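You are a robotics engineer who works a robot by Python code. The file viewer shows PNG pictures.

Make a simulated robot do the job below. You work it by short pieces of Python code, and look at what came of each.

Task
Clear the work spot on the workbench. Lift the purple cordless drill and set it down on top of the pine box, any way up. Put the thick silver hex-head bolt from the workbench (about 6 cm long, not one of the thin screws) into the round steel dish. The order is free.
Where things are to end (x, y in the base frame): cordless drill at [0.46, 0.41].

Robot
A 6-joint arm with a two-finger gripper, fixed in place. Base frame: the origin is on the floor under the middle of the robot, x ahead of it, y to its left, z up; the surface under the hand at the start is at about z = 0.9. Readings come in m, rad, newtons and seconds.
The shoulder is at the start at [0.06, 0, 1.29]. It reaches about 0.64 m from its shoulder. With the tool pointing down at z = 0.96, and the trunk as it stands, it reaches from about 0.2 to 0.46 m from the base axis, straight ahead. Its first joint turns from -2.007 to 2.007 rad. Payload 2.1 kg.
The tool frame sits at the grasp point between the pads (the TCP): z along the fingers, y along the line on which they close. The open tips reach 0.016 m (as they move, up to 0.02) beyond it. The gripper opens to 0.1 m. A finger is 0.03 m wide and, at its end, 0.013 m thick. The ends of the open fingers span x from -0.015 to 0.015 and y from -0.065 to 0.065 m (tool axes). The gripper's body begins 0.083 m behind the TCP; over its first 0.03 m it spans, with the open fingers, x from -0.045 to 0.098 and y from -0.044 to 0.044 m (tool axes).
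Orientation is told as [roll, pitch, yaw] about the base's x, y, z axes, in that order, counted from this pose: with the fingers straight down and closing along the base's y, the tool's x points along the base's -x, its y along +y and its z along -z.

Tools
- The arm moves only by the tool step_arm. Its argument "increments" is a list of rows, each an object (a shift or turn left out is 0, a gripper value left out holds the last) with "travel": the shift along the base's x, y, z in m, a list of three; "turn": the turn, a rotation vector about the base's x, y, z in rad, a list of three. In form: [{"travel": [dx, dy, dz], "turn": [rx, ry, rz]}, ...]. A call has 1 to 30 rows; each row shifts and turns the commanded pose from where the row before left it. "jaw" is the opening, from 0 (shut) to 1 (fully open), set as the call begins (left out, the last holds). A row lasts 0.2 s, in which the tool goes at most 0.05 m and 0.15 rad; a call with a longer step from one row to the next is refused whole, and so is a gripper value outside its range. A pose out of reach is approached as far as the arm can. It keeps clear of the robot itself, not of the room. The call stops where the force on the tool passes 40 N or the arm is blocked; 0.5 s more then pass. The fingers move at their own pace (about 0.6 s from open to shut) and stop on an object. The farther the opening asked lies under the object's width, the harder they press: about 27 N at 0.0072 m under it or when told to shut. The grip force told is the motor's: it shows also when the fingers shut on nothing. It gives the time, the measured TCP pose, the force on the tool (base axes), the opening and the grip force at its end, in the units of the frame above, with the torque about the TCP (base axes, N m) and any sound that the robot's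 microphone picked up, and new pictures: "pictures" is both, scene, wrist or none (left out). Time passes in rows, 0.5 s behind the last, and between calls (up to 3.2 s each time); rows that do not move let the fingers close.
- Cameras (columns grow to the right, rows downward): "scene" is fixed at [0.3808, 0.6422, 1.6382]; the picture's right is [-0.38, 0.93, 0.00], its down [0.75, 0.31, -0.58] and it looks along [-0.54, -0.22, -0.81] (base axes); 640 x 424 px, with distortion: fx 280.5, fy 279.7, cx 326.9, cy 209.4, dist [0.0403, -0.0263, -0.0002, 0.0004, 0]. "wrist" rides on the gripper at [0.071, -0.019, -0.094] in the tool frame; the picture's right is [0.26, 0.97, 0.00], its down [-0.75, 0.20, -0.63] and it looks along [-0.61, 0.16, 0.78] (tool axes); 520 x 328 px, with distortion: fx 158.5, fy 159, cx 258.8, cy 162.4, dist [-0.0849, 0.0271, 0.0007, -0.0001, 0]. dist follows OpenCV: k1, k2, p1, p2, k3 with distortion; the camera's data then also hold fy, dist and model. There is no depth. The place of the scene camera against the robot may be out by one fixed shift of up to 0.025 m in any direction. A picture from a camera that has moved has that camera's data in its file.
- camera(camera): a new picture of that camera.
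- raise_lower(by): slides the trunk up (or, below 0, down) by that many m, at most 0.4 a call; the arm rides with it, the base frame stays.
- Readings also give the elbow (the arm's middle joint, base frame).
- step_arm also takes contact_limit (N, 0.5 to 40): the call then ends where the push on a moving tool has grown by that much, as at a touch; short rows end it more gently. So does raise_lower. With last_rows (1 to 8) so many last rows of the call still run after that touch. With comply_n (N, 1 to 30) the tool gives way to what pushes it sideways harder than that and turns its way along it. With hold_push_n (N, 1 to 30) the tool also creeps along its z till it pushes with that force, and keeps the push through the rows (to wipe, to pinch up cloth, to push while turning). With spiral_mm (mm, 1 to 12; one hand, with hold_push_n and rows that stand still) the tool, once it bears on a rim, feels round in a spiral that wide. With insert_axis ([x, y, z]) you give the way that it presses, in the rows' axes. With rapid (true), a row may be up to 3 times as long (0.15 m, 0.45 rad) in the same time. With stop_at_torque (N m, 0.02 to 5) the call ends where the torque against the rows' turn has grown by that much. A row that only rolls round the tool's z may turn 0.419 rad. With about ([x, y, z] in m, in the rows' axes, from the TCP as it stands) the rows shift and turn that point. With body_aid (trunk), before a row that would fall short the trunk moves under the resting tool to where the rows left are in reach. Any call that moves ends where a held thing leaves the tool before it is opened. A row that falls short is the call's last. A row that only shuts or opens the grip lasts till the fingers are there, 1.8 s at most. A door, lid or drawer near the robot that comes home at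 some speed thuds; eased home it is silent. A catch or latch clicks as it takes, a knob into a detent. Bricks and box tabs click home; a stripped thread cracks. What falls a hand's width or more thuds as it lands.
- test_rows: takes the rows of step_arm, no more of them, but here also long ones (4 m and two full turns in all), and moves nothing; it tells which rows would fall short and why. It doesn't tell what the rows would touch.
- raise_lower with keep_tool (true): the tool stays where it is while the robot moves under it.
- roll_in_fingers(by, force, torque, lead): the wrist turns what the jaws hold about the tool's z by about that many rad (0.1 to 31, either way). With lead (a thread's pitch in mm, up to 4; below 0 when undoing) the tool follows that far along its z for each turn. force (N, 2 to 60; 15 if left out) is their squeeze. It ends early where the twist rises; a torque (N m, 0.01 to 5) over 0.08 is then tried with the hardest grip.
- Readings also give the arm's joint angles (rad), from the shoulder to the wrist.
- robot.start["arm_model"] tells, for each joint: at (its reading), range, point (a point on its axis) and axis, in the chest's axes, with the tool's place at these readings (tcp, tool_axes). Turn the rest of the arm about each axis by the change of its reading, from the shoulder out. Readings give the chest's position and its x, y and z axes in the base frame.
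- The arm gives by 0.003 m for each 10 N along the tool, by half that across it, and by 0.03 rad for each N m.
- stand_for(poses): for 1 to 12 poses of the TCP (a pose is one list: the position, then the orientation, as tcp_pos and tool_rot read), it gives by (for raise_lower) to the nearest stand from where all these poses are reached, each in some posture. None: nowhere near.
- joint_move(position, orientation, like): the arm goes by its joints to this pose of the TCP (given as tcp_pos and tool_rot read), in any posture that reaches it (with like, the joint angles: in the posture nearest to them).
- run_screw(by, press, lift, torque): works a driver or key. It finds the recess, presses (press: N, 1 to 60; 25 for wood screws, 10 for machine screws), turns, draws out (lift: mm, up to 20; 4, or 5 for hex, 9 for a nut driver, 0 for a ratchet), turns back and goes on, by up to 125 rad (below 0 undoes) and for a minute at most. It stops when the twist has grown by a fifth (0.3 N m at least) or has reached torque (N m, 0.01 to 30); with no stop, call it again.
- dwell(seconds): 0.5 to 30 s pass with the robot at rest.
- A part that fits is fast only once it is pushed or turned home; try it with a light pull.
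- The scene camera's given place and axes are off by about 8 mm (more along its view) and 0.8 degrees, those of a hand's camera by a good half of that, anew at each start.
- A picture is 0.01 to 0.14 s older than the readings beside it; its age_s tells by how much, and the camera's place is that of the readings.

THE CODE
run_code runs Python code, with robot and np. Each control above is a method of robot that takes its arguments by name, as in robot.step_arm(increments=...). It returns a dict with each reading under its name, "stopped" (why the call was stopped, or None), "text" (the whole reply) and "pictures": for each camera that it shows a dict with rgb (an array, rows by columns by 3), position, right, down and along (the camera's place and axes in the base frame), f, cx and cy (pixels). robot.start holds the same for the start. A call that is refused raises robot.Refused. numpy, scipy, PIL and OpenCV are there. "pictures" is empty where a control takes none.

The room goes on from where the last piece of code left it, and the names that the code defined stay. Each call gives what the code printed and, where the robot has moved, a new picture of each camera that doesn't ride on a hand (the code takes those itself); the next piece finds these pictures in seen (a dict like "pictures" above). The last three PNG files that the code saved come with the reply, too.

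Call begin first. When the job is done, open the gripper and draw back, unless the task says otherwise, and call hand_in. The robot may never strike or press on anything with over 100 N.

Request:
begin()

```text
The code runs in /workdir/runs/start0.
time_s: 0.0
tcp_pos: [0.1345, 0.2345, 1.3546]
tool_rot: [0.0, 0.0, 0.002]
wrist_force: [1.2, -0.6, 0.1]
torque: [0.05, 0.02, -0.03]
width: 0.1
grip_force: 0.0
joint angles: [-1.262, 0.124, 0.0, 1.232, 0.0, 1.785, 1.262]
elbow: [0.0788, 0.0557, 1.5066]
trunk travel left (down, up): [-0.925, 0.065]
chest position: [0.0017, 0.0007, 1.2889]
chest axes: [[1.0, 0.0004, 0.0], [-0.0004, 1.0, -0.0003], [0.0, 0.0003, 1.0]]
at 0 s; pictures: scene
```

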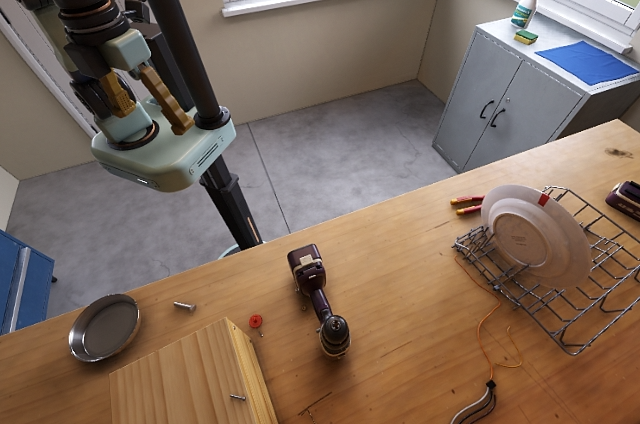

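```python
import numpy as np, cv2
from PIL import Image
s=robot.start
for k,v in s.items():
    if k!='pictures': print(k, v)
for k,v in s['pictures'].items():
    print(k,{a:b for a,b in v.items() if a!='rgb'})
r=robot.camera(camera='wrist')
w=r['pictures']['wrist']
print({a:b for a,b in w.items() if a!='rgb'})
Image.fromarray(w['rgb']).resize((1040,656),Image.LANCZOS).save('w.png')
im=s['pictures']['scene']['rgb']
Image.fromarray(im).resize((1600,1060),Image.LANCZOS).save('s.png')
Image.fromarray(im[220:424,40:400]).resize((1440,816),Image.LANCZOS).save('s2.png')
```

```text
stopped None
text time_s: 0.0
tcp_pos: [0.1345, 0.2345, 1.3546]
tool_rot: [0.0, 0.0, 0.002]
wrist_force: [1.2, -0.6, 0.1]
torque: [0.05, 0.02, -0.03]
width: 0.1
grip_force: 0.0
joint angles: [-1.262, 0.124, 0.0, 1.232, 0.0, 1.785, 1.262]
elbow: [0.0788, 0.0557, 1.5066]
trunk travel left (down, up): [-0.925, 0.065]
chest position: [0.0017, 0.0007, 1.2889]
chest axes: [[1.0, 0.0004, 0.0], [-0.0004, 1.0, -0.0003], [0.0, 0.0003, 1.0]]
time_s 0.0
tcp_pos [0.1345, 0.2345, 1.3546]
tool_rot [0.0, 0.0, 0.002]
wrist_force [1.2, -0.6, 0.1]
torque [0.05, 0.02, -0.03]
width 0.1
grip_force 0.0
joint angles [-1.262, 0.124, 0.0, 1.232, 0.0, 1.785, 1.262]
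elbow [0.0788, 0.0557, 1.5066]
trunk travel left (down, up) [-0.925, 0.065]
chest position [0.0017, 0.0007, 1.2889]
chest axes [[1.0, 0.0004, 0.0], [-0.0004, 1.0, -0.0003], [0.0, 0.0003, 1.0]]
arm_model {'at': [-1.2617, 0.12427, 0.0, 1.23168, 0.0, 1.78565, 1.26117], 'range': [[-1.95477, 1.95477], [-0.31416, 2.70526], [0.0, 0.0], [0.03491, 2.56563], [-2.86234, 2.86234], [-2.00713, 2.00713], [-3.00197, 3.00197]], 'point': [[0.06, -0.0003, -0.1], [0.06, -0.0003, 0.0], [0.0625, 0.0074, 0.0651], [0.0773, 0.0537, 0.2131], [0.0946, 0.1077, 0.2561], [0.1353, 0.2353, 0.2854], [0.1353, 0.2353, 0.2154]], 'axis': [[0.0, 0.0003, -1.0], [-0.9526, 0.3041, 0.0001], [0.0, 0.0, 0.0], [-0.9526, 0.3041, 0.0001], [0.2972, 0.9306, 0.2135], [-0.9526, 0.3042, 0.0001], [0.0, 0.0003, -1.0]], 'slides': [False, False, False, False, False, False, False], 'tcp': [0.1353, 0.2353, 0.0654], 'tool_axes': [[-1.0, -0.0006, 0.0], [-0.0006, 1.0, 0.0003], [0.0, 0.0003, -1.0]]}
scene {'position': array([0.3808, 0.6422, 1.6382]), 'right': array([-0.3776,  0.926 ,  0.    ]), 'down': array([ 0.752 ,  0.3066, -0.5835]), 'along': array([-0.5404, -0.2203, -0.8121]), 'f': 280.5, 'cx': 326.9, 'cy': 209.4, 'fy': 279.7, 'dist': array([ 0.0403, -0.0263, -0.0002,  0.0004,  0.    ]), 'model': 'radial', 'age_s': 0.06}
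wrist {'position': array([0.0645, 0.2177, 1.4494]), 'right': array([-0.2581,  0.9661,  0.0024]), 'down': array([0.7506, 0.199 , 0.6301]), 'along': array([ 0.6083,  0.1645, -0.7765]), 'f': 158.5, 'cx': 258.8, 'cy': 162.4, 'fy': 159.0, 'dist': array([-0.0849,  0.0271,  0.0007, -0.0001,  0.    ]), 'model': 'radial', 'age_s': 0.055}
{'position': array([0.0645, 0.2177, 1.4494]), 'right': array([-0.2581,  0.9661,  0.0024]), 'down': array([0.7506, 0.199 , 0.6301]), 'along': array([ 0.6083,  0.1645, -0.7765]), 'f': 158.5, 'cx': 258.8, 'cy': 162.4, 'fy': 159.0, 'dist': array([-0.0849,  0.0271,  0.0007, -0.0001,  0.    ]), 'model': 'radial', 'age_s': 0.055}
at 0 s; pictures: w.png, s.png, s2.png
```

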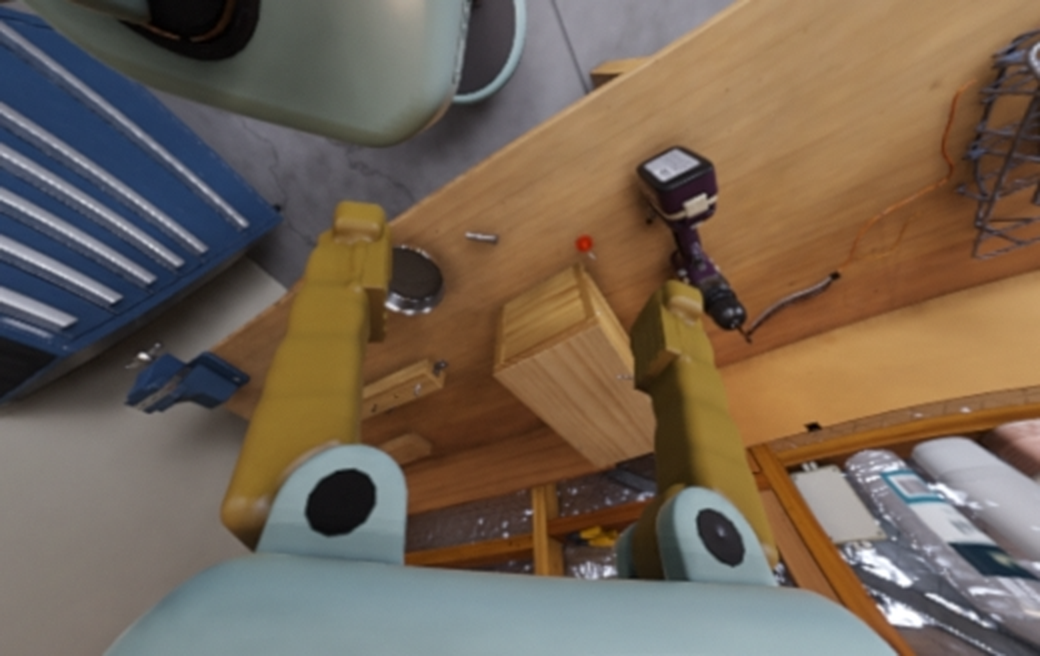

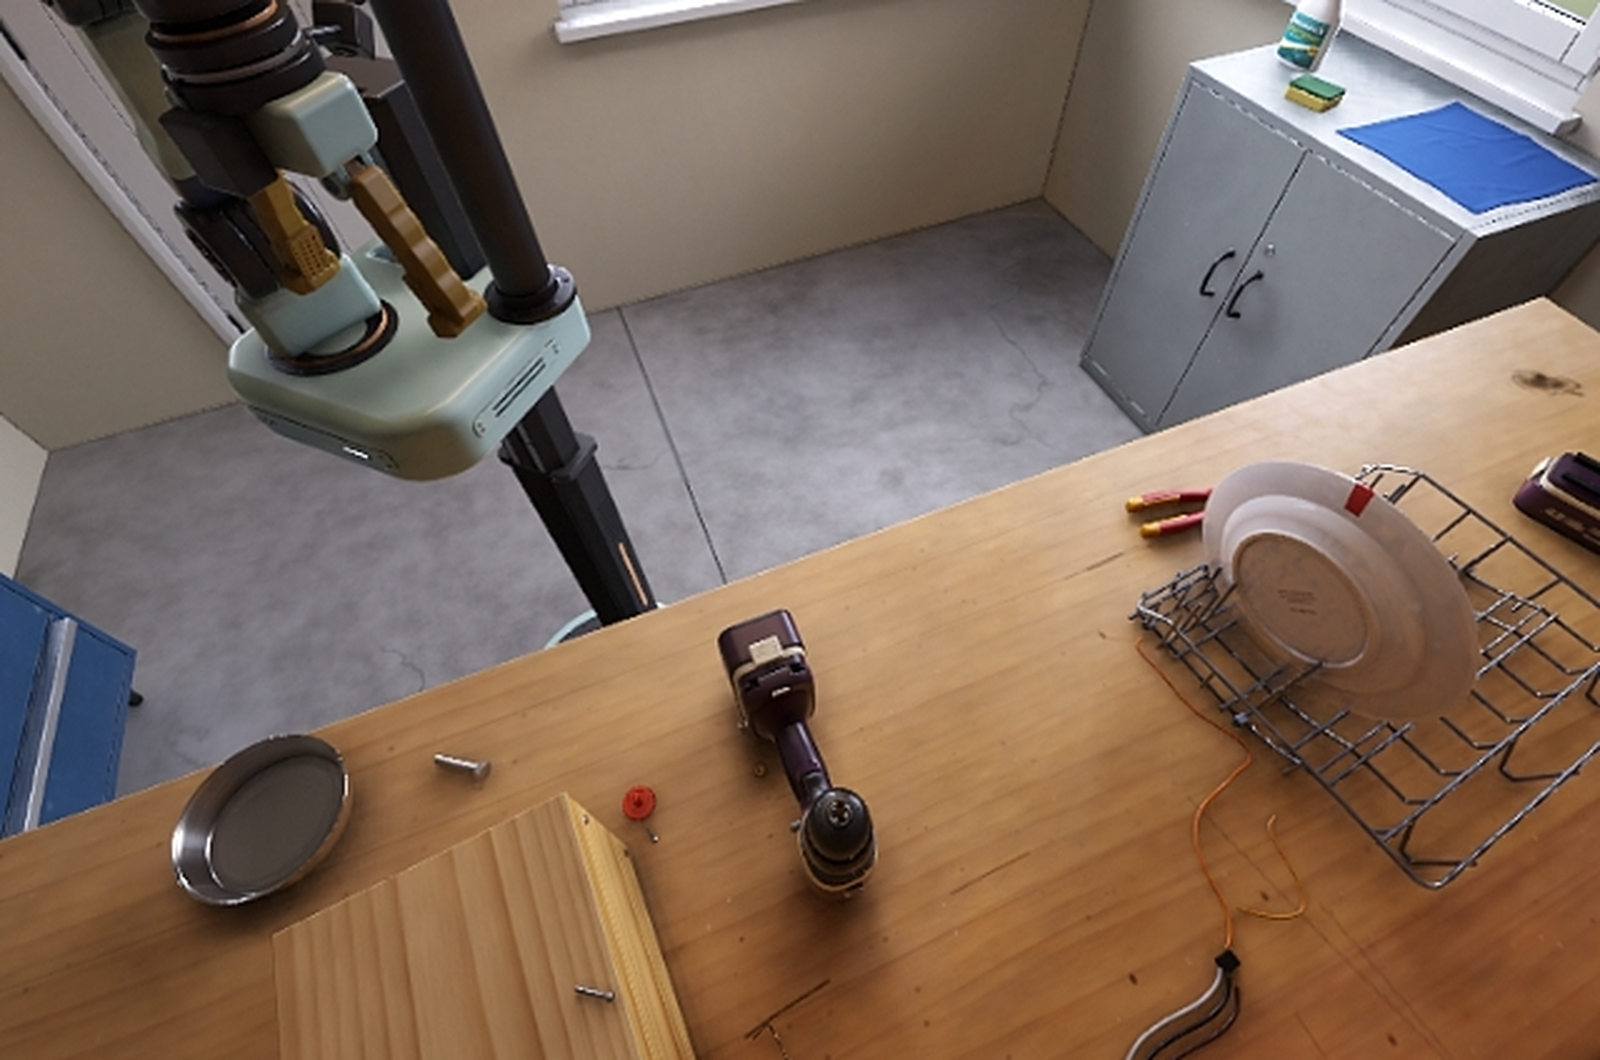

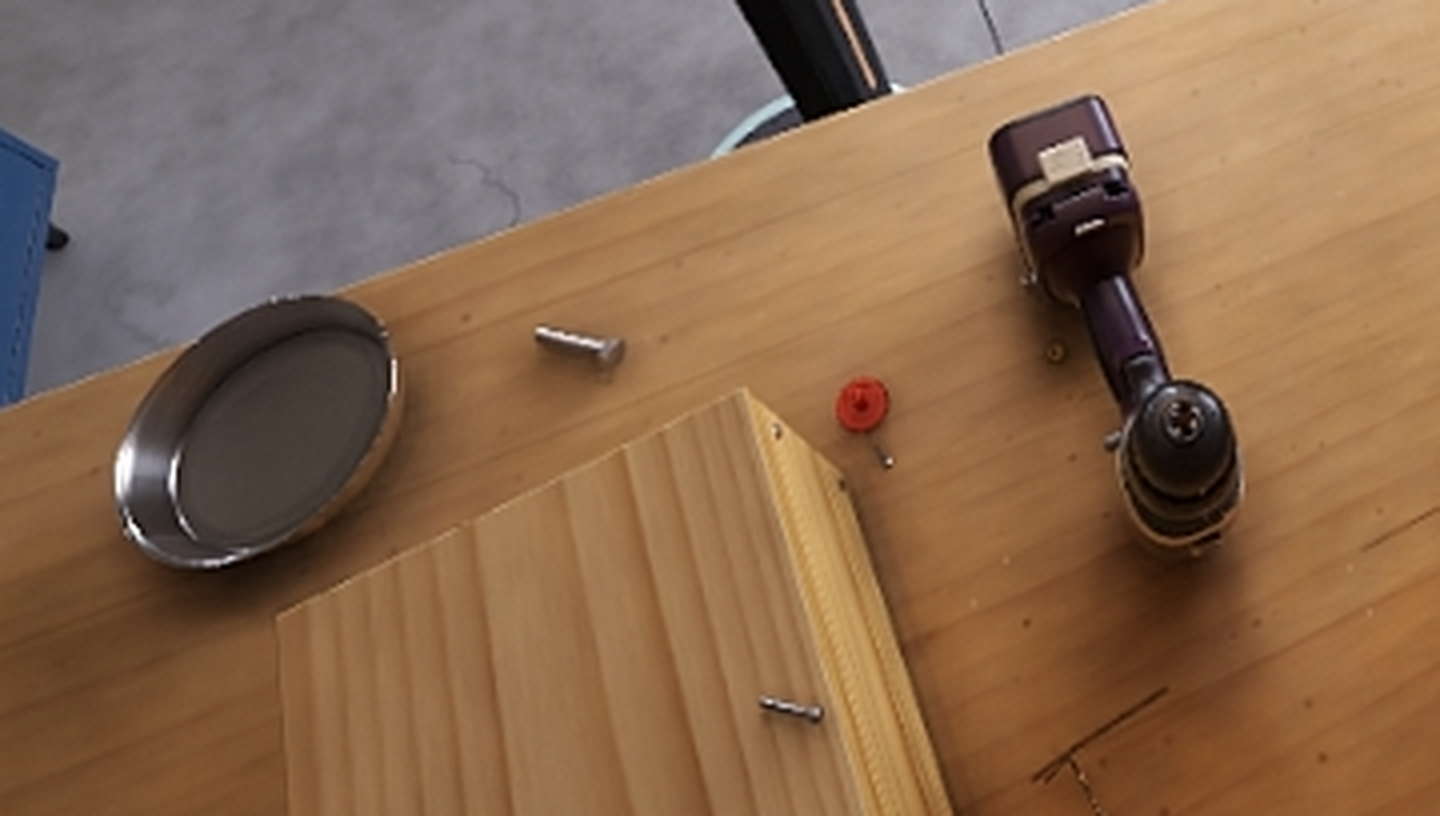

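```python
from scipy.spatial.transform import Rotation as Rot
def K(c): return np.array([[c['f'],0,c['cx']],[0,c.get('fy',c['f']),c['cy']],[0,0,1.]])
def Rc(c): return np.array([c['right'],c['down'],c['along']])
def ray(c,u,v):
    p=cv2.undistortPointsIter(np.array([[[u,v]]],float),K(c),np.array(c['dist'],float),None,None,(3,100,1e-9))[0,0]
    d=Rc(c).T@np.array([p[0],p[1],1]); return np.array(c['position']),d/np.linalg.norm(d)
def onz(c,u,v,z):
    o,d=ray(c,u,v); return o+d*(z-o[2])/d[2]
def proj(c,P):
    P=np.atleast_2d(np.array(P,float))
    q=(P-c['position'])@Rc(c).T
    return cv2.projectPoints(q,np.zeros(3),np.zeros(3),K(c),np.array(c['dist'],float))[0][:,0]
def tri(obs):
    A=np.zeros((3,3));b=np.zeros(3);rs=[]
    for c,u,v in obs:
        o,d=ray(c,u,v);M=np.eye(3)-np.outer(d,d);A+=M;b+=M@o;rs.append((o,M))
    p=np.linalg.solve(A,b)
    return p.round(4),[round(float(np.linalg.norm(M@(p-o))),4) for o,M in rs]
S0=s['pictures']['scene'];W0=w
def s2(u,v): return (S0,40+(u+.5)/4-.5,220+(v+.5)/4-.5)
def w2(u,v): return (W0,(u+.5)/2-.5,(v+.5)/2-.5)
print('bolt tip',tri([s2(540,335),w2(467,236)]))
print('bolt head',tri([s2(612,351),w2(495,240)]))
print('red',tri([s2(862,404),w2(584,244)]))
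print('box c1',tri([s2(743,390),w2(594,317)]))
print('box c2',tri([s2(277,617),w2(493,374)]))
print('chuck',tri([s2(1183,418),w2(739,325)]))
print('latch',tri([s2(1065,160),w2(697,206)]))
print('dish',tri([s2(258,432),w2(408,280)]))
print('screw on box',tri([s2(765,703),w2(619,377)]))
```

```text
bolt tip (array([0.3164, 0.1896, 0.8988]), [0.0002, 0.0002])
bolt head (array([0.3085, 0.2412, 0.9036]), [0.0008, 0.0008])
red (array([0.2762, 0.404 , 0.8968]), [0.0005, 0.0005])
box c1 (array([0.316 , 0.4041, 1.0716]), [0.0006, 0.0006])
box c2 (array([0.469 , 0.2805, 1.0819]), [0.0022, 0.0022])
chuck (array([0.2547, 0.6077, 1.0989]), [0.0003, 0.0003])
latch (array([0.1315, 0.4862, 1.0304]), [0.0009, 0.0009])
dish (array([0.4254, 0.0918, 0.9234]), [0.0033, 0.0033])
screw on box (array([0.4163, 0.4905, 1.0869]), [0.0022, 0.0022])
at 0 s; pictures: none, as the robot has not moved
```

```python
R0=np.diag([-1.,1,-1])
def RM(rpy): return Rot.from_euler('xyz',rpy).as_matrix()@R0
def RPY(R): return Rot.from_matrix(R@R0.T).as_euler('xyz')
st={'p':np.array(s['tcp_pos']),'R':RM(s['tool_rot']),'r':s}
def upd(r):
    st['p']=np.array(r['tcp_pos']);st['R']=RM(r['tool_rot']);st['r']=r
def rows_to(p,R=None,dl=0.03,da=0.1,p0=None,Rs=None):
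    p0=st['p'] if p0 is None else np.array(p0);Rs=st['R'] if Rs is None else Rs
    R=Rs if R is None else R
    d=np.array(p)-p0;rv=Rot.from_matrix(R@Rs.T).as_rotvec()
    n=max(1,int(np.ceil(max(np.linalg.norm(d)/dl,np.linalg.norm(rv)/da))))
    return [{'travel':(d/n).tolist(),'turn':(rv/n).tolist()} for _ in range(n)]
def show(r):
    print({k:r.get(k) for k in ['stopped','tcp_pos','tool_rot','wrist_force','torque','width','grip_force','joint angles','elbow','chest position']})
    for l in r['text'].split('\n'):
        if l.split(':')[0] not in ['time_s','tcp_pos','tool_rot','wrist_force','torque','width','grip_force','joint angles','elbow','chest position','chest axes']: print('  >',l)
def go(p,R=None,dl=0.03,da=0.1,**kw):
    rows=rows_to(p,R,dl,da)
    while rows:
        r=robot.step_arm(increments=rows[:30],**kw);upd(r);rows=rows[30:]
        if r['stopped']: break
    show(r);return r
def test(p,R=None):
    print(robot.test_rows(increments=rows_to(p,R,0.05,0.15))['text'])
pics={}
def snap(name,cam='wrist',sc=2.5,crop=None):
    c=robot.camera(camera=cam)['pictures'][cam];pics[name]=c
    im=c['rgb']
    Image.fromarray(im).resize((int(im.shape[1]*sc),int(im.shape[0]*sc)),Image.LANCZOS).save(name+'.png');return c
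def top(c,z,x0,x1,y0,y1,res,name):
    # image up = +x, image left = +y
    xs=np.arange(x1,x0,-res);ys=np.arange(y1,y0,-res)
    X,Y=np.meshgrid(xs,ys,indexing='ij')
    P=np.stack([X,Y,np.full_like(X,z)],-1).reshape(-1,3)
    uv=proj(c,P).reshape(*X.shape,2).astype(np.float32)
    im=cv2.remap(c['rgb'],uv[...,0],uv[...,1],cv2.INTER_CUBIC).copy()
    step=0.05 if (x1-x0)>0.25 else 0.02
    for x in np.arange(np.ceil(x0/step)*step,x1,step):
        i=int(round((x1-x)/res));cv2.line(im,(0,i),(12,i),(0,255,0),1);cv2.putText(im,'%.2f'%x,(14,i+4),0,0.4,(0,255,0),1)
        for y in np.arange(np.ceil(y0/step)*step,y1,step):
            j=int(round((y1-y)/res));cv2.circle(im,(j,i),1,(0,255,0),-1)
    for y in np.arange(np.ceil(y0/step)*step,y1,step):
        j=int(round((y1-y)/res));cv2.putText(im,'%.2f'%y,(j-14,12),0,0.4,(0,255,0),1)
    Image.fromarray(im).save(name+'.png')
top(S0,0.9,-0.1,0.7,-0.1,0.9,0.001,'t1')
top(W0,0.9,-0.1,0.7,-0.1,0.9,0.001,'t2')
test([0.15,0.45,1.3],RM([0,0,0.8]))
print(robot.stand_for(poses=[[0.19,0.55,0.95,0,0,0.8],[0.19,0.55,1.2,0,0,0.8],[0.46,0.41,1.12,0,0,0.8]])['text'])
print(robot.stand_for(poses=[[0.31,0.22,0.905,0,0,0.0],[0.42,0.09,0.93,0,0,0]])['text'])
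```

```text
would fall short: row 3, 4, 5, 6 (row 3: joint 5 at its end (1 is at the shoulder); short by 0.021 m and 0.07 rad; no clear posture reaches the last pose from here; with body_aid the robot looks for a place from which the rows are in reach)
by: None
by: -0.1
at 0 s; pictures: scene, t1.png, t2.png
```

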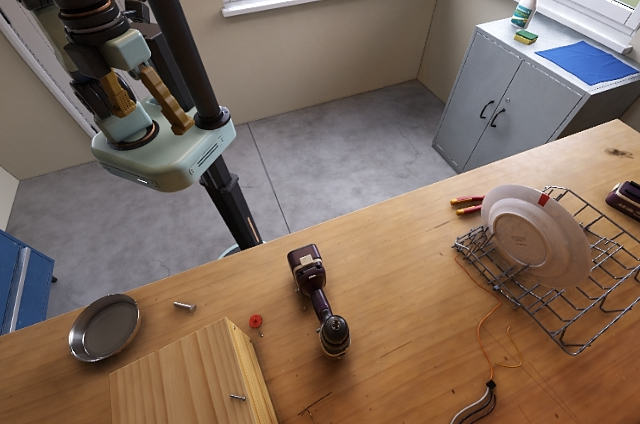

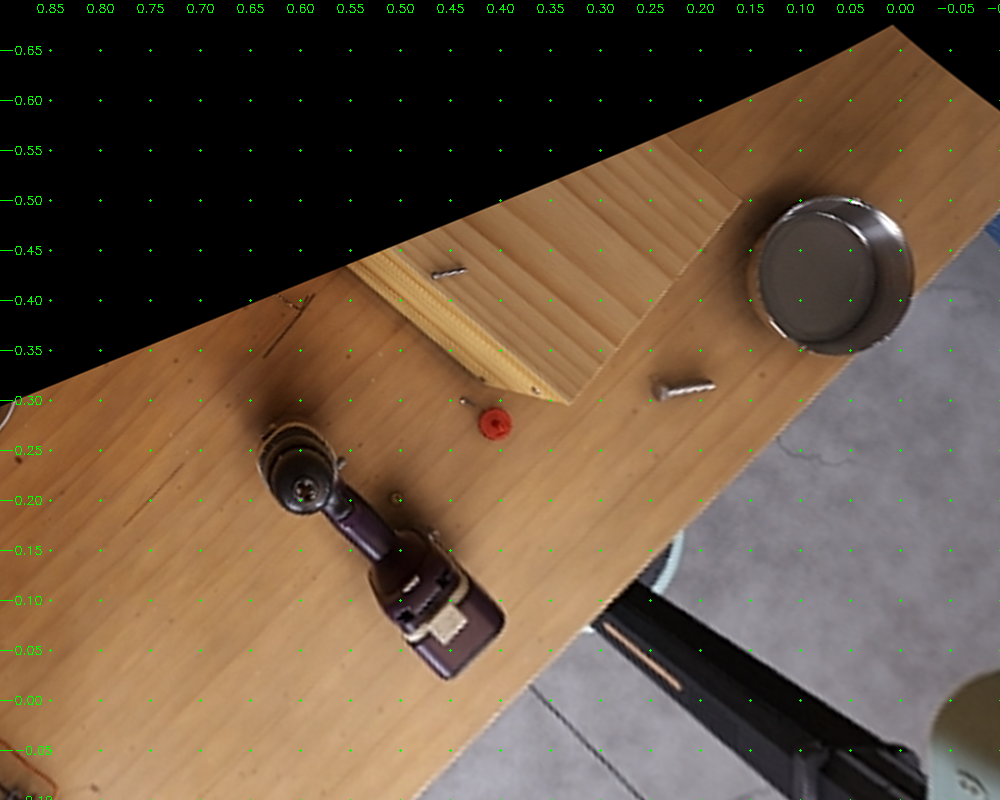

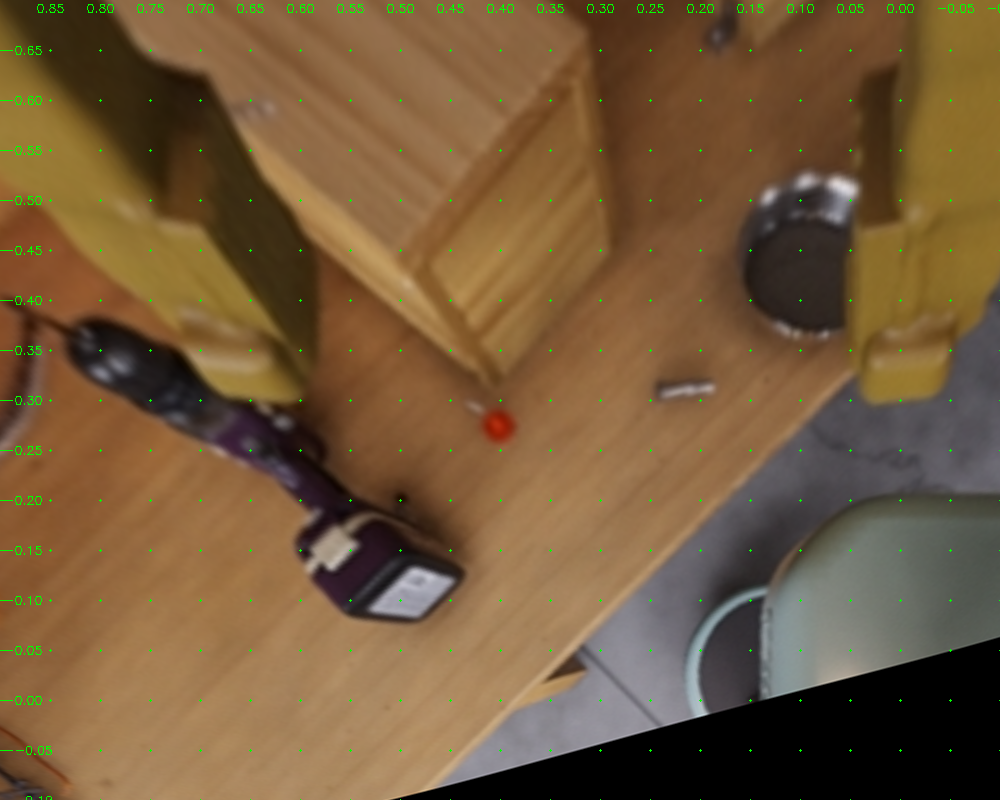

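```python
test([0.13,0.36,1.22],RM([0,0,1.1]))
go([0.13,0.36,1.22],RM([0,0,1.1]))
snap('v1')
test([0.27,0.31,1.19],RM([0,0,1.9]))
go([0.27,0.31,1.19],RM([0,0,1.9]))
snap('v2')
```

```text
every row is in reach
{'stopped': None, 'tcp_pos': [0.131, 0.362, 1.2204], 'tool_rot': [-0.002, 0.009, 1.099], 'wrist_force': [0.1, 0.1, 0.0], 'torque': [-0.01, -0.02, 0.02], 'width': 0.1, 'grip_force': 0.0, 'joint angles': [-1.379, 0.714, 0.0, 0.981, -0.002, 1.452, 0.279], 'elbow': [0.0908, 0.1649, 1.4349], 'chest position': [-0.0006, 0.0005, 1.2906]}
  > joints allow a turn about the tool's z of: [2.618, -3.142]
  > trunk travel left (down, up): [-0.925, 0.065]
every row is in reach
{'stopped': None, 'tcp_pos': [0.2705, 0.3074, 1.1907], 'tool_rot': [0.001, -0.011, 1.901], 'wrist_force': [0.4, 1.0, 0.1], 'torque': [-0.01, -0.01, 0.01], 'width': 0.1, 'grip_force': 0.1, 'joint angles': [-0.967, 0.737, 0.0, 1.087, 0.01, 1.312, -0.937], 'elbow': [0.1567, 0.1377, 1.433], 'chest position': [0.0014, -0.0009, 1.2919]}
  > joints allow a turn about the tool's z of: [3.84, -1.92]
  > trunk travel left (down, up): [-0.925, 0.065]
at 5 s; pictures: scene, v1.png, v2.png
```

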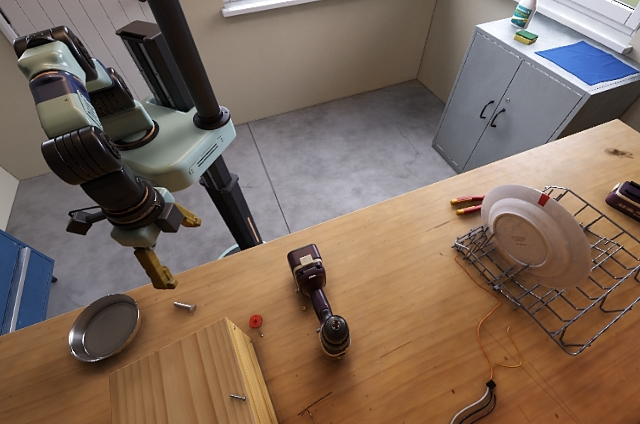

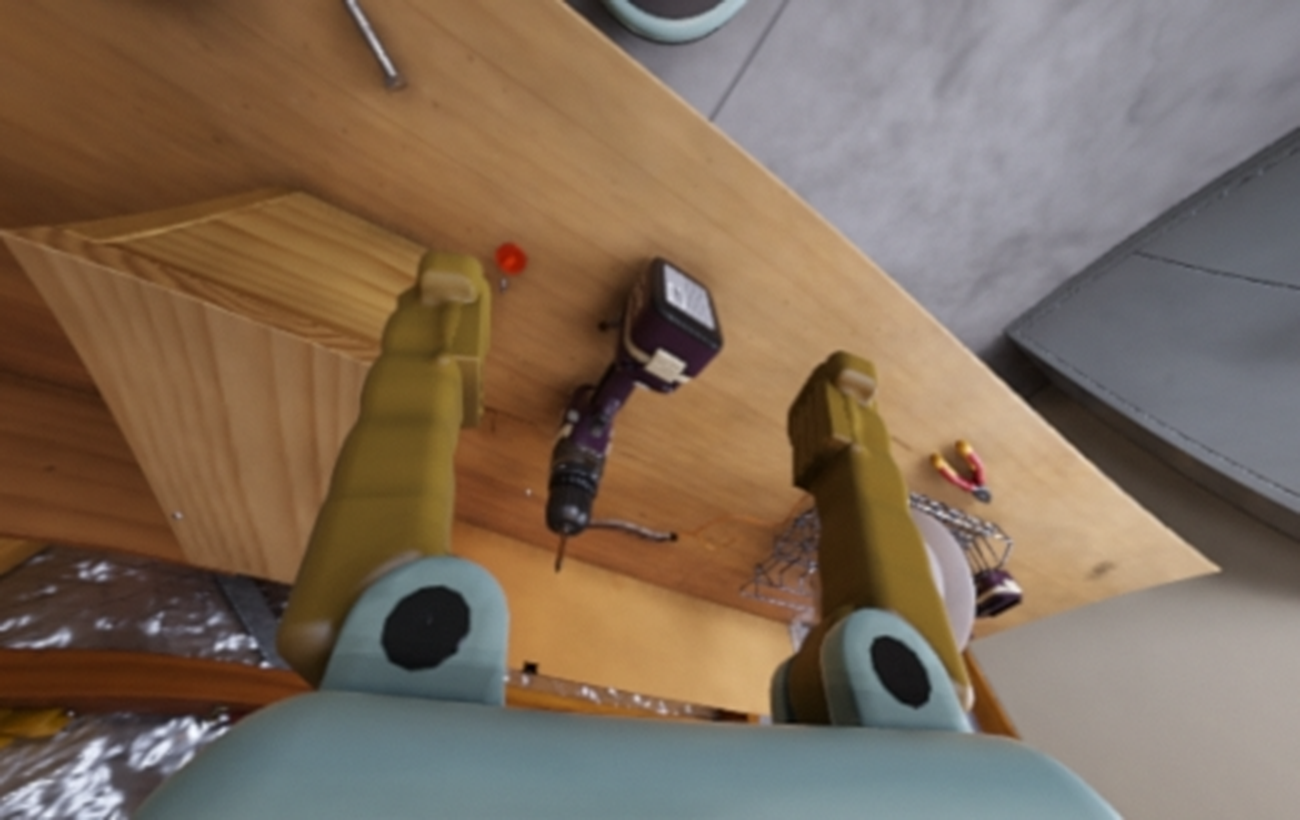

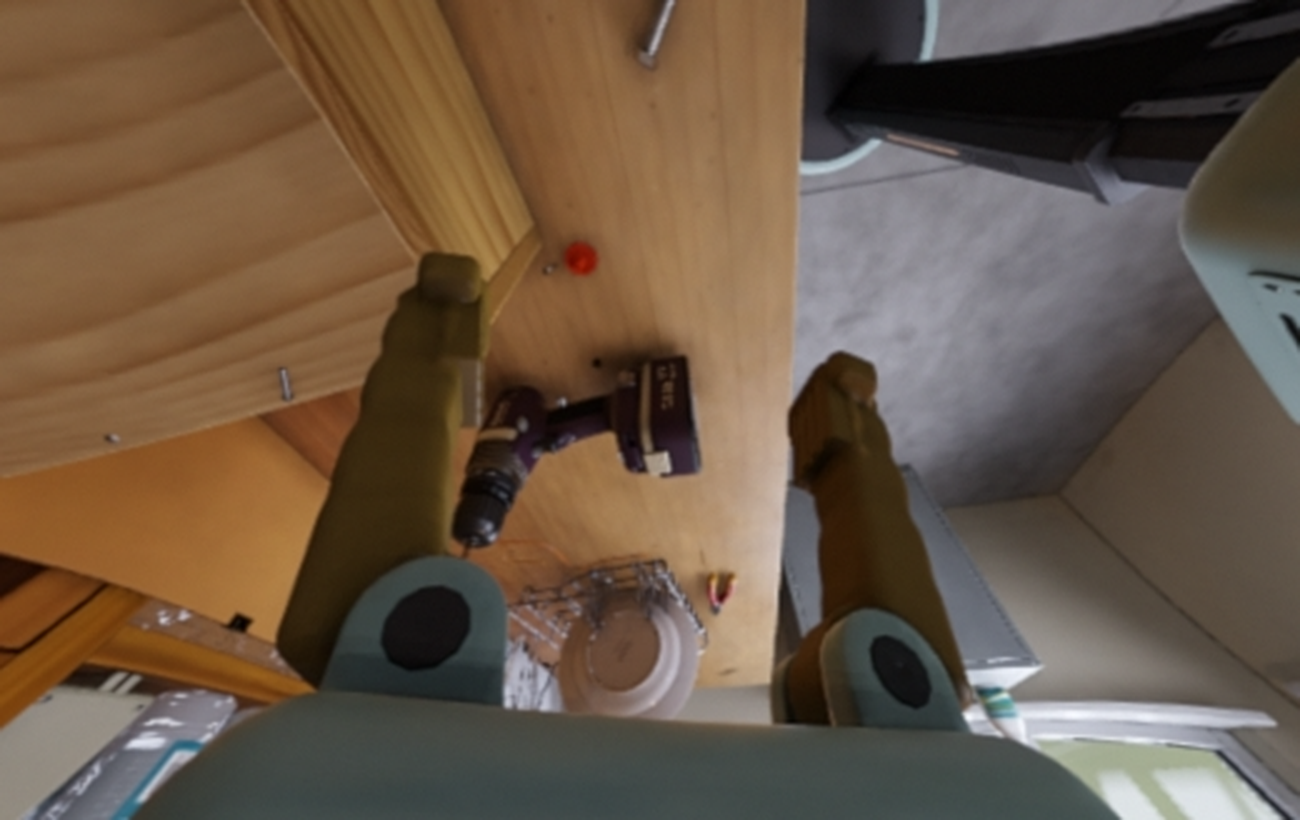

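```python
go([0.23,0.35,1.17],RM([0,0,1.9]))
snap('v3')
go([0.28,0.31,1.2],RM([0,0,0.75]))
snap('v4')
go([0.02,0.39,1.17],RM([0,0,0.75]))
snap('v5')
```

```text
{'stopped': None, 'tcp_pos': [0.2282, 0.3509, 1.1716], 'tool_rot': [0.002, -0.001, 1.9], 'wrist_force': [-0.2, 0.3, 0.4], 'torque': [-0.02, 0.01, -0.05], 'width': 0.1, 'grip_force': 0.1, 'joint angles': [-1.124, 0.869, 0.0, 0.934, 0.0, 1.337, -0.777], 'elbow': [0.1401, 0.1673, 1.4067], 'chest position': [0.001, -0.0009, 1.2919]}
  > joints allow a turn about the tool's z of: [3.665, -2.094]
  > trunk travel left (down, up): [-0.925, 0.065]
{'stopped': None, 'tcp_pos': [0.2815, 0.311, 1.1994], 'tool_rot': [-0.002, 0.005, 0.744], 'wrist_force': [-0.9, -0.5, 0.4], 'torque': [0.03, -0.01, 0.0], 'width': 0.1, 'grip_force': 0.0, 'joint angles': [-0.953, 0.805, 0.0, 0.918, -0.002, 1.424, 0.209], 'elbow': [0.1624, 0.1439, 1.42], 'chest position': [0.0013, -0.0008, 1.2919]}
  > joints allow a turn about the tool's z of: [2.793, -3.142]
  > trunk travel left (down, up): [-0.925, 0.065]
{'stopped': None, 'tcp_pos': [0.018, 0.3914, 1.1692], 'tool_rot': [-0.007, -0.004, 0.753], 'wrist_force': [-0.2, 0.2, 0.2], 'torque': [-0.02, 0.0, -0.01], 'width': 0.1, 'grip_force': 0.1, 'joint angles': [-1.679, 0.897, 0.0, 0.885, -0.005, 1.361, 0.925], 'elbow': [0.0403, 0.1865, 1.4047], 'chest position': [0.0004, 0.0002, 1.2897]}
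  > joints allow a turn about the tool's z of: [2.094, -3.84]
  > trunk travel left (down, up): [-0.925, 0.065]
at 12 s; pictures: scene, v3.png, v4.png, v5.png
```

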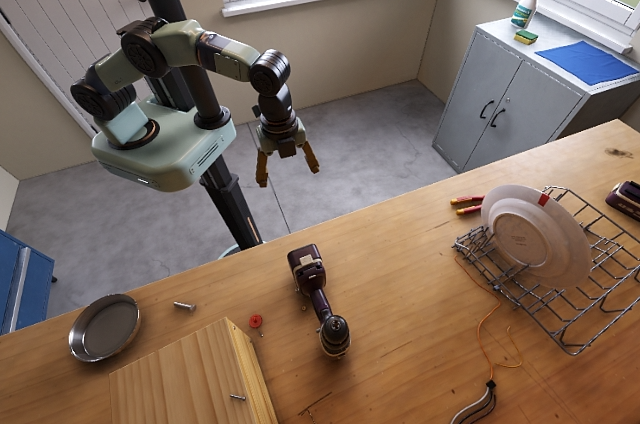

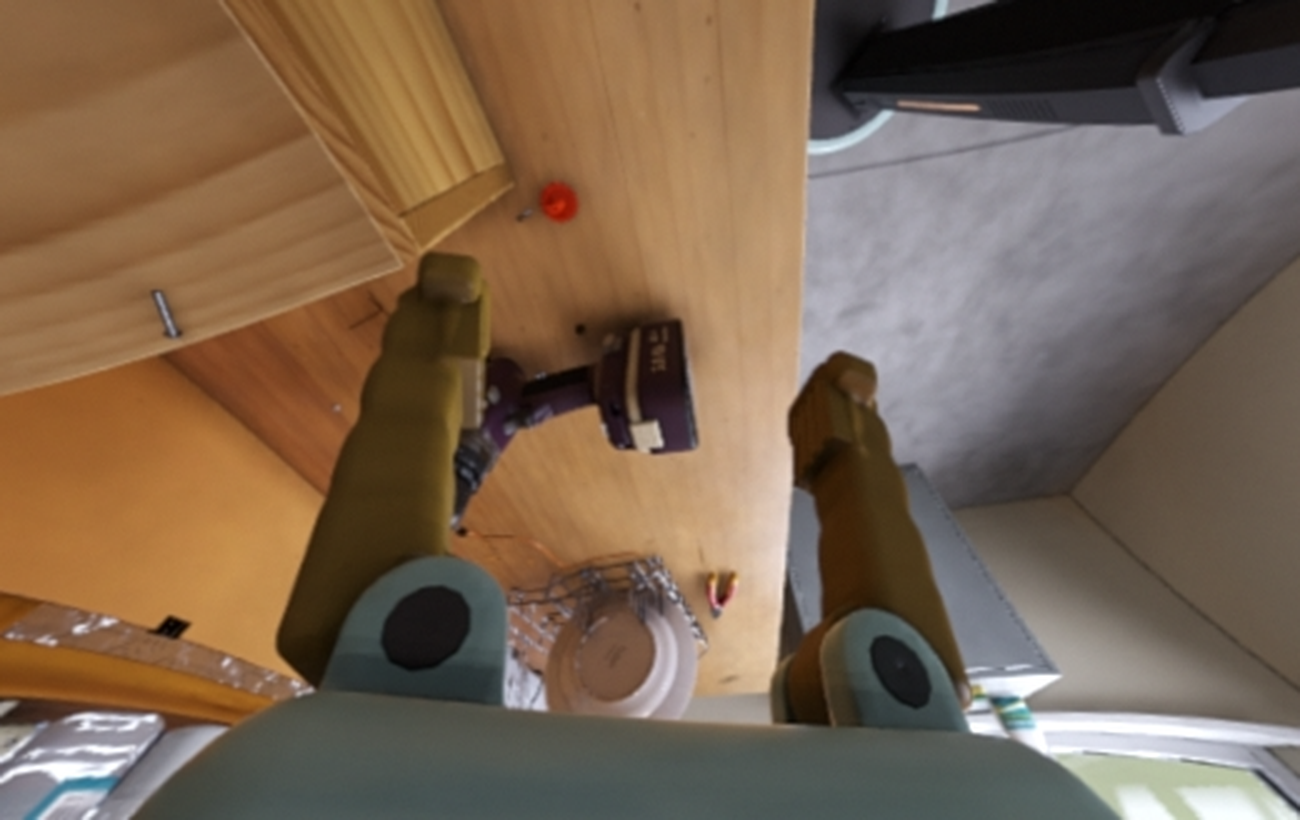

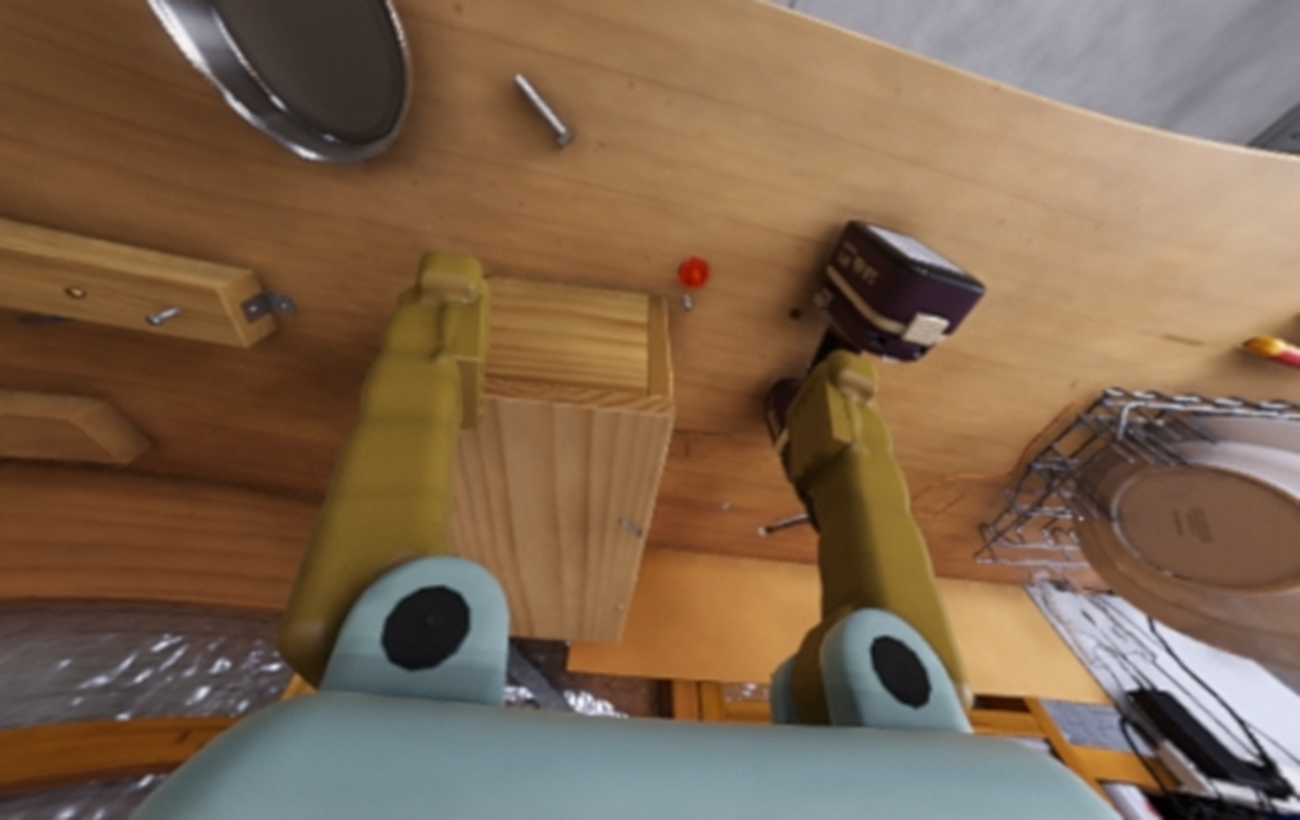

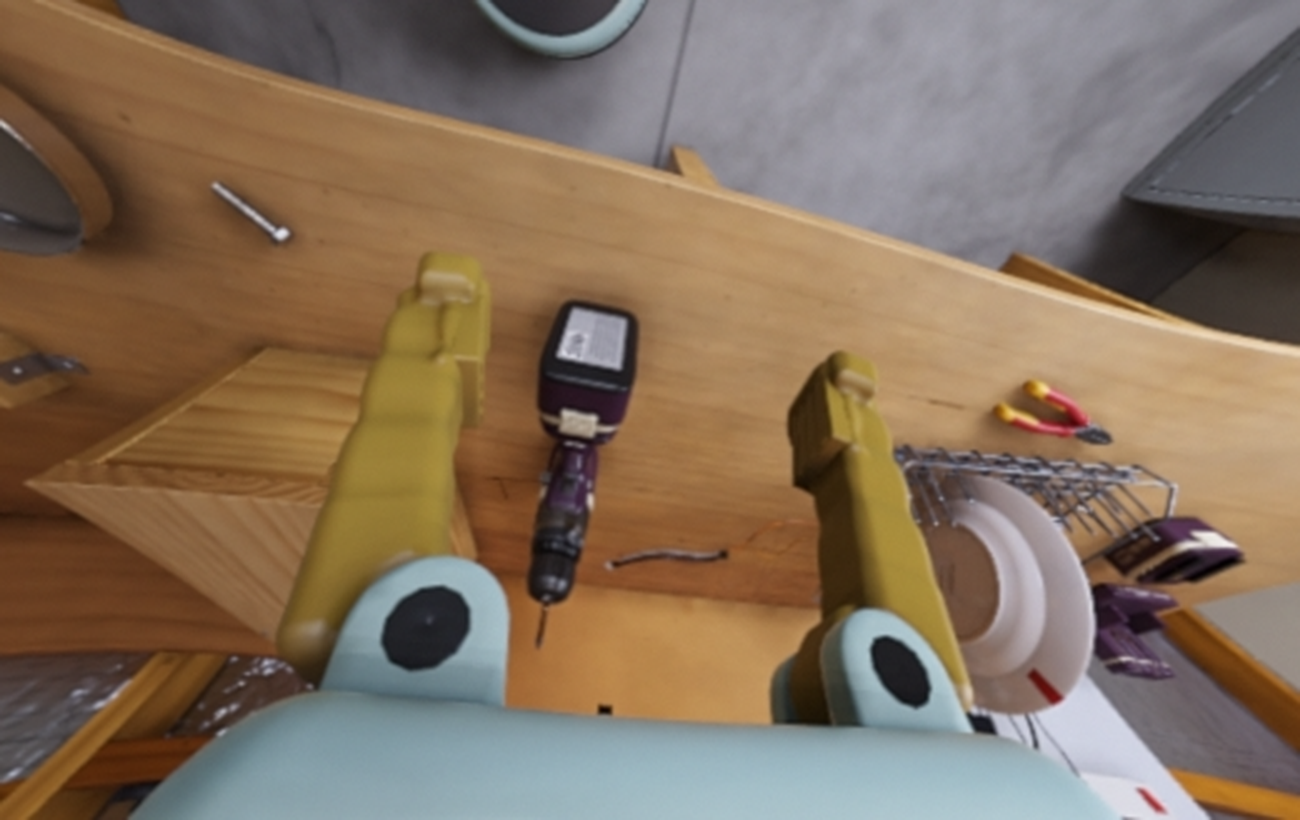

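```python
def o(n,u,v,sc=2.5): return (pics[n],(u+.5)/sc-.5,(v+.5)/sc-.5)
print('latch',tri([o('v1',667,366),o('v2',657,463),o('v3',647,436),o('v4',926,328),o('v5',578,423),w2(697,206)]))
print('latch+s',tri([o('v1',667,366),o('v2',657,463),o('v3',647,436),o('v4',926,328),o('v5',578,423),s2(1065,160)]))
print('bit tip',tri([o('v1',558,571),o('v5',538,648),w2(751,341)]))
print('bit root',tri([o('v1',565,535),o('v5',546,603),o('v2',468,546),s2(1183,418)]))
print('red',tri([o('v1',511,260),o('v2',581,259),o('v3',559,202),o('v4',694,273)]))
print('nut',tri([o('v1',603,326),o('v2',598,362),o('v3',580,329),o('v4',796,314)]))
print('bolt head',tri([o('v1',396,82),o('v2',647,60),o('v4',565,138),o('v5',282,235)]))
print('bolt tip',tri([o('v4',519,78),o('v5',215,186),w2(467,236)]))
print('box c1',tri([o('v3',402,266),o('v4',673,412),s2(743,390)]))
print('box c2',tri([o('v1',2,236),o('v5',27,484),w2(493,374)]))
print('screw1 head',tri([o('v2',288,398),o('v3',173,333),o('v4',639,533)]))
print('screw1 tip',tri([o('v2',283,369),o('v3',156,292),o('v4',620,521)]))
print('screw2',tri([o('v1',178,516),o('v2',112,438),o('v4',620,609)]))
print('box c3',onz(*o('v4',620,642),1.08))
def side(c,P0,u,name,s0=-0.08,s1=0.25,z0=0.88,z1=1.18,res=0.0004):
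    ss=np.arange(s0,s1,res);zs=np.arange(z1,z0,-res)
    Z,S=np.meshgrid(zs,ss,indexing='ij')
    P=np.stack([P0[0]+S*u[0],P0[1]+S*u[1],Z],-1).reshape(-1,3)
    uv=proj(c,P).reshape(*Z.shape,2).astype(np.float32)
    im=cv2.remap(c['rgb'],uv[...,0],uv[...,1],cv2.INTER_CUBIC)
    im=(255*(im/255.)**0.65).astype(np.uint8).copy()
    for z in np.arange(z0,z1,0.02):
        i=int(round((z1-z)/res));cv2.putText(im,'%.2f'%z,(2,i+4),0,0.4,(0,255,0),1)
        for x in np.arange(s0,s1,0.02):
            cv2.circle(im,(int(round((x-s0)/res)),i),1,(0,255,0),-1)
    for x in np.arange(s0,s1,0.02): cv2.putText(im,'%.2f'%x,(int(round((x-s0)/res))-14,12),0,0.4,(0,255,0),1)
    Image.fromarray(im).save(name+'.png')
side(pics['v2'],[0.1315,0.4862],[0.712,0.702],'sd2')
side(pics['v3'],[0.1315,0.4862],[0.712,0.702],'sd3')
top(pics['v4'],1.08,0.25,0.8,0.2,0.75,0.0007,'bt')
```

```text
latch (array([0.1387, 0.4838, 1.0203]), [0.0023, 0.0046, 0.0031, 0.0058, 0.0053, 0.0088])
latch+s (array([0.138 , 0.4821, 1.0218]), [0.0018, 0.0061, 0.0045, 0.0046, 0.0046, 0.0106])
bit tip (array([0.2567, 0.5961, 1.138 ]), [0.0045, 0.0021, 0.0061])
bit root (array([0.2634, 0.6042, 1.0942]), [0.0015, 0.0038, 0.0058, 0.0099])
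red (array([0.2894, 0.3977, 0.8869]), [0.0014, 0.0029, 0.0044, 0.0083])
nut (array([0.2139, 0.4984, 0.8851]), [0.0024, 0.003, 0.0043, 0.0087])
bolt head (array([0.3208, 0.2304, 0.8963]), [0.0016, 0.0039, 0.0052, 0.0016])
bolt tip (array([0.3142, 0.1855, 0.9117]), [0.0041, 0.0024, 0.0055])
box c1 (array([0.3235, 0.4064, 1.0838]), [0.0082, 0.0029, 0.0062])
box c2 (array([0.4553, 0.2789, 1.096 ]), [0.0054, 0.0027, 0.0029])
screw1 head (array([0.4265, 0.5142, 1.0829]), [0.001, 0.0047, 0.0057])
screw1 tip (array([0.431 , 0.4899, 1.0823]), [0.001, 0.0046, 0.0056])
screw2 (array([0.3822, 0.4035, 1.2035]), [0.0041, 0.0182, 0.021])
box c3 [0.5899112  0.72513392 1.08      ]
at 12 s; pictures: sd2.png, sd3.png, bt.png
```

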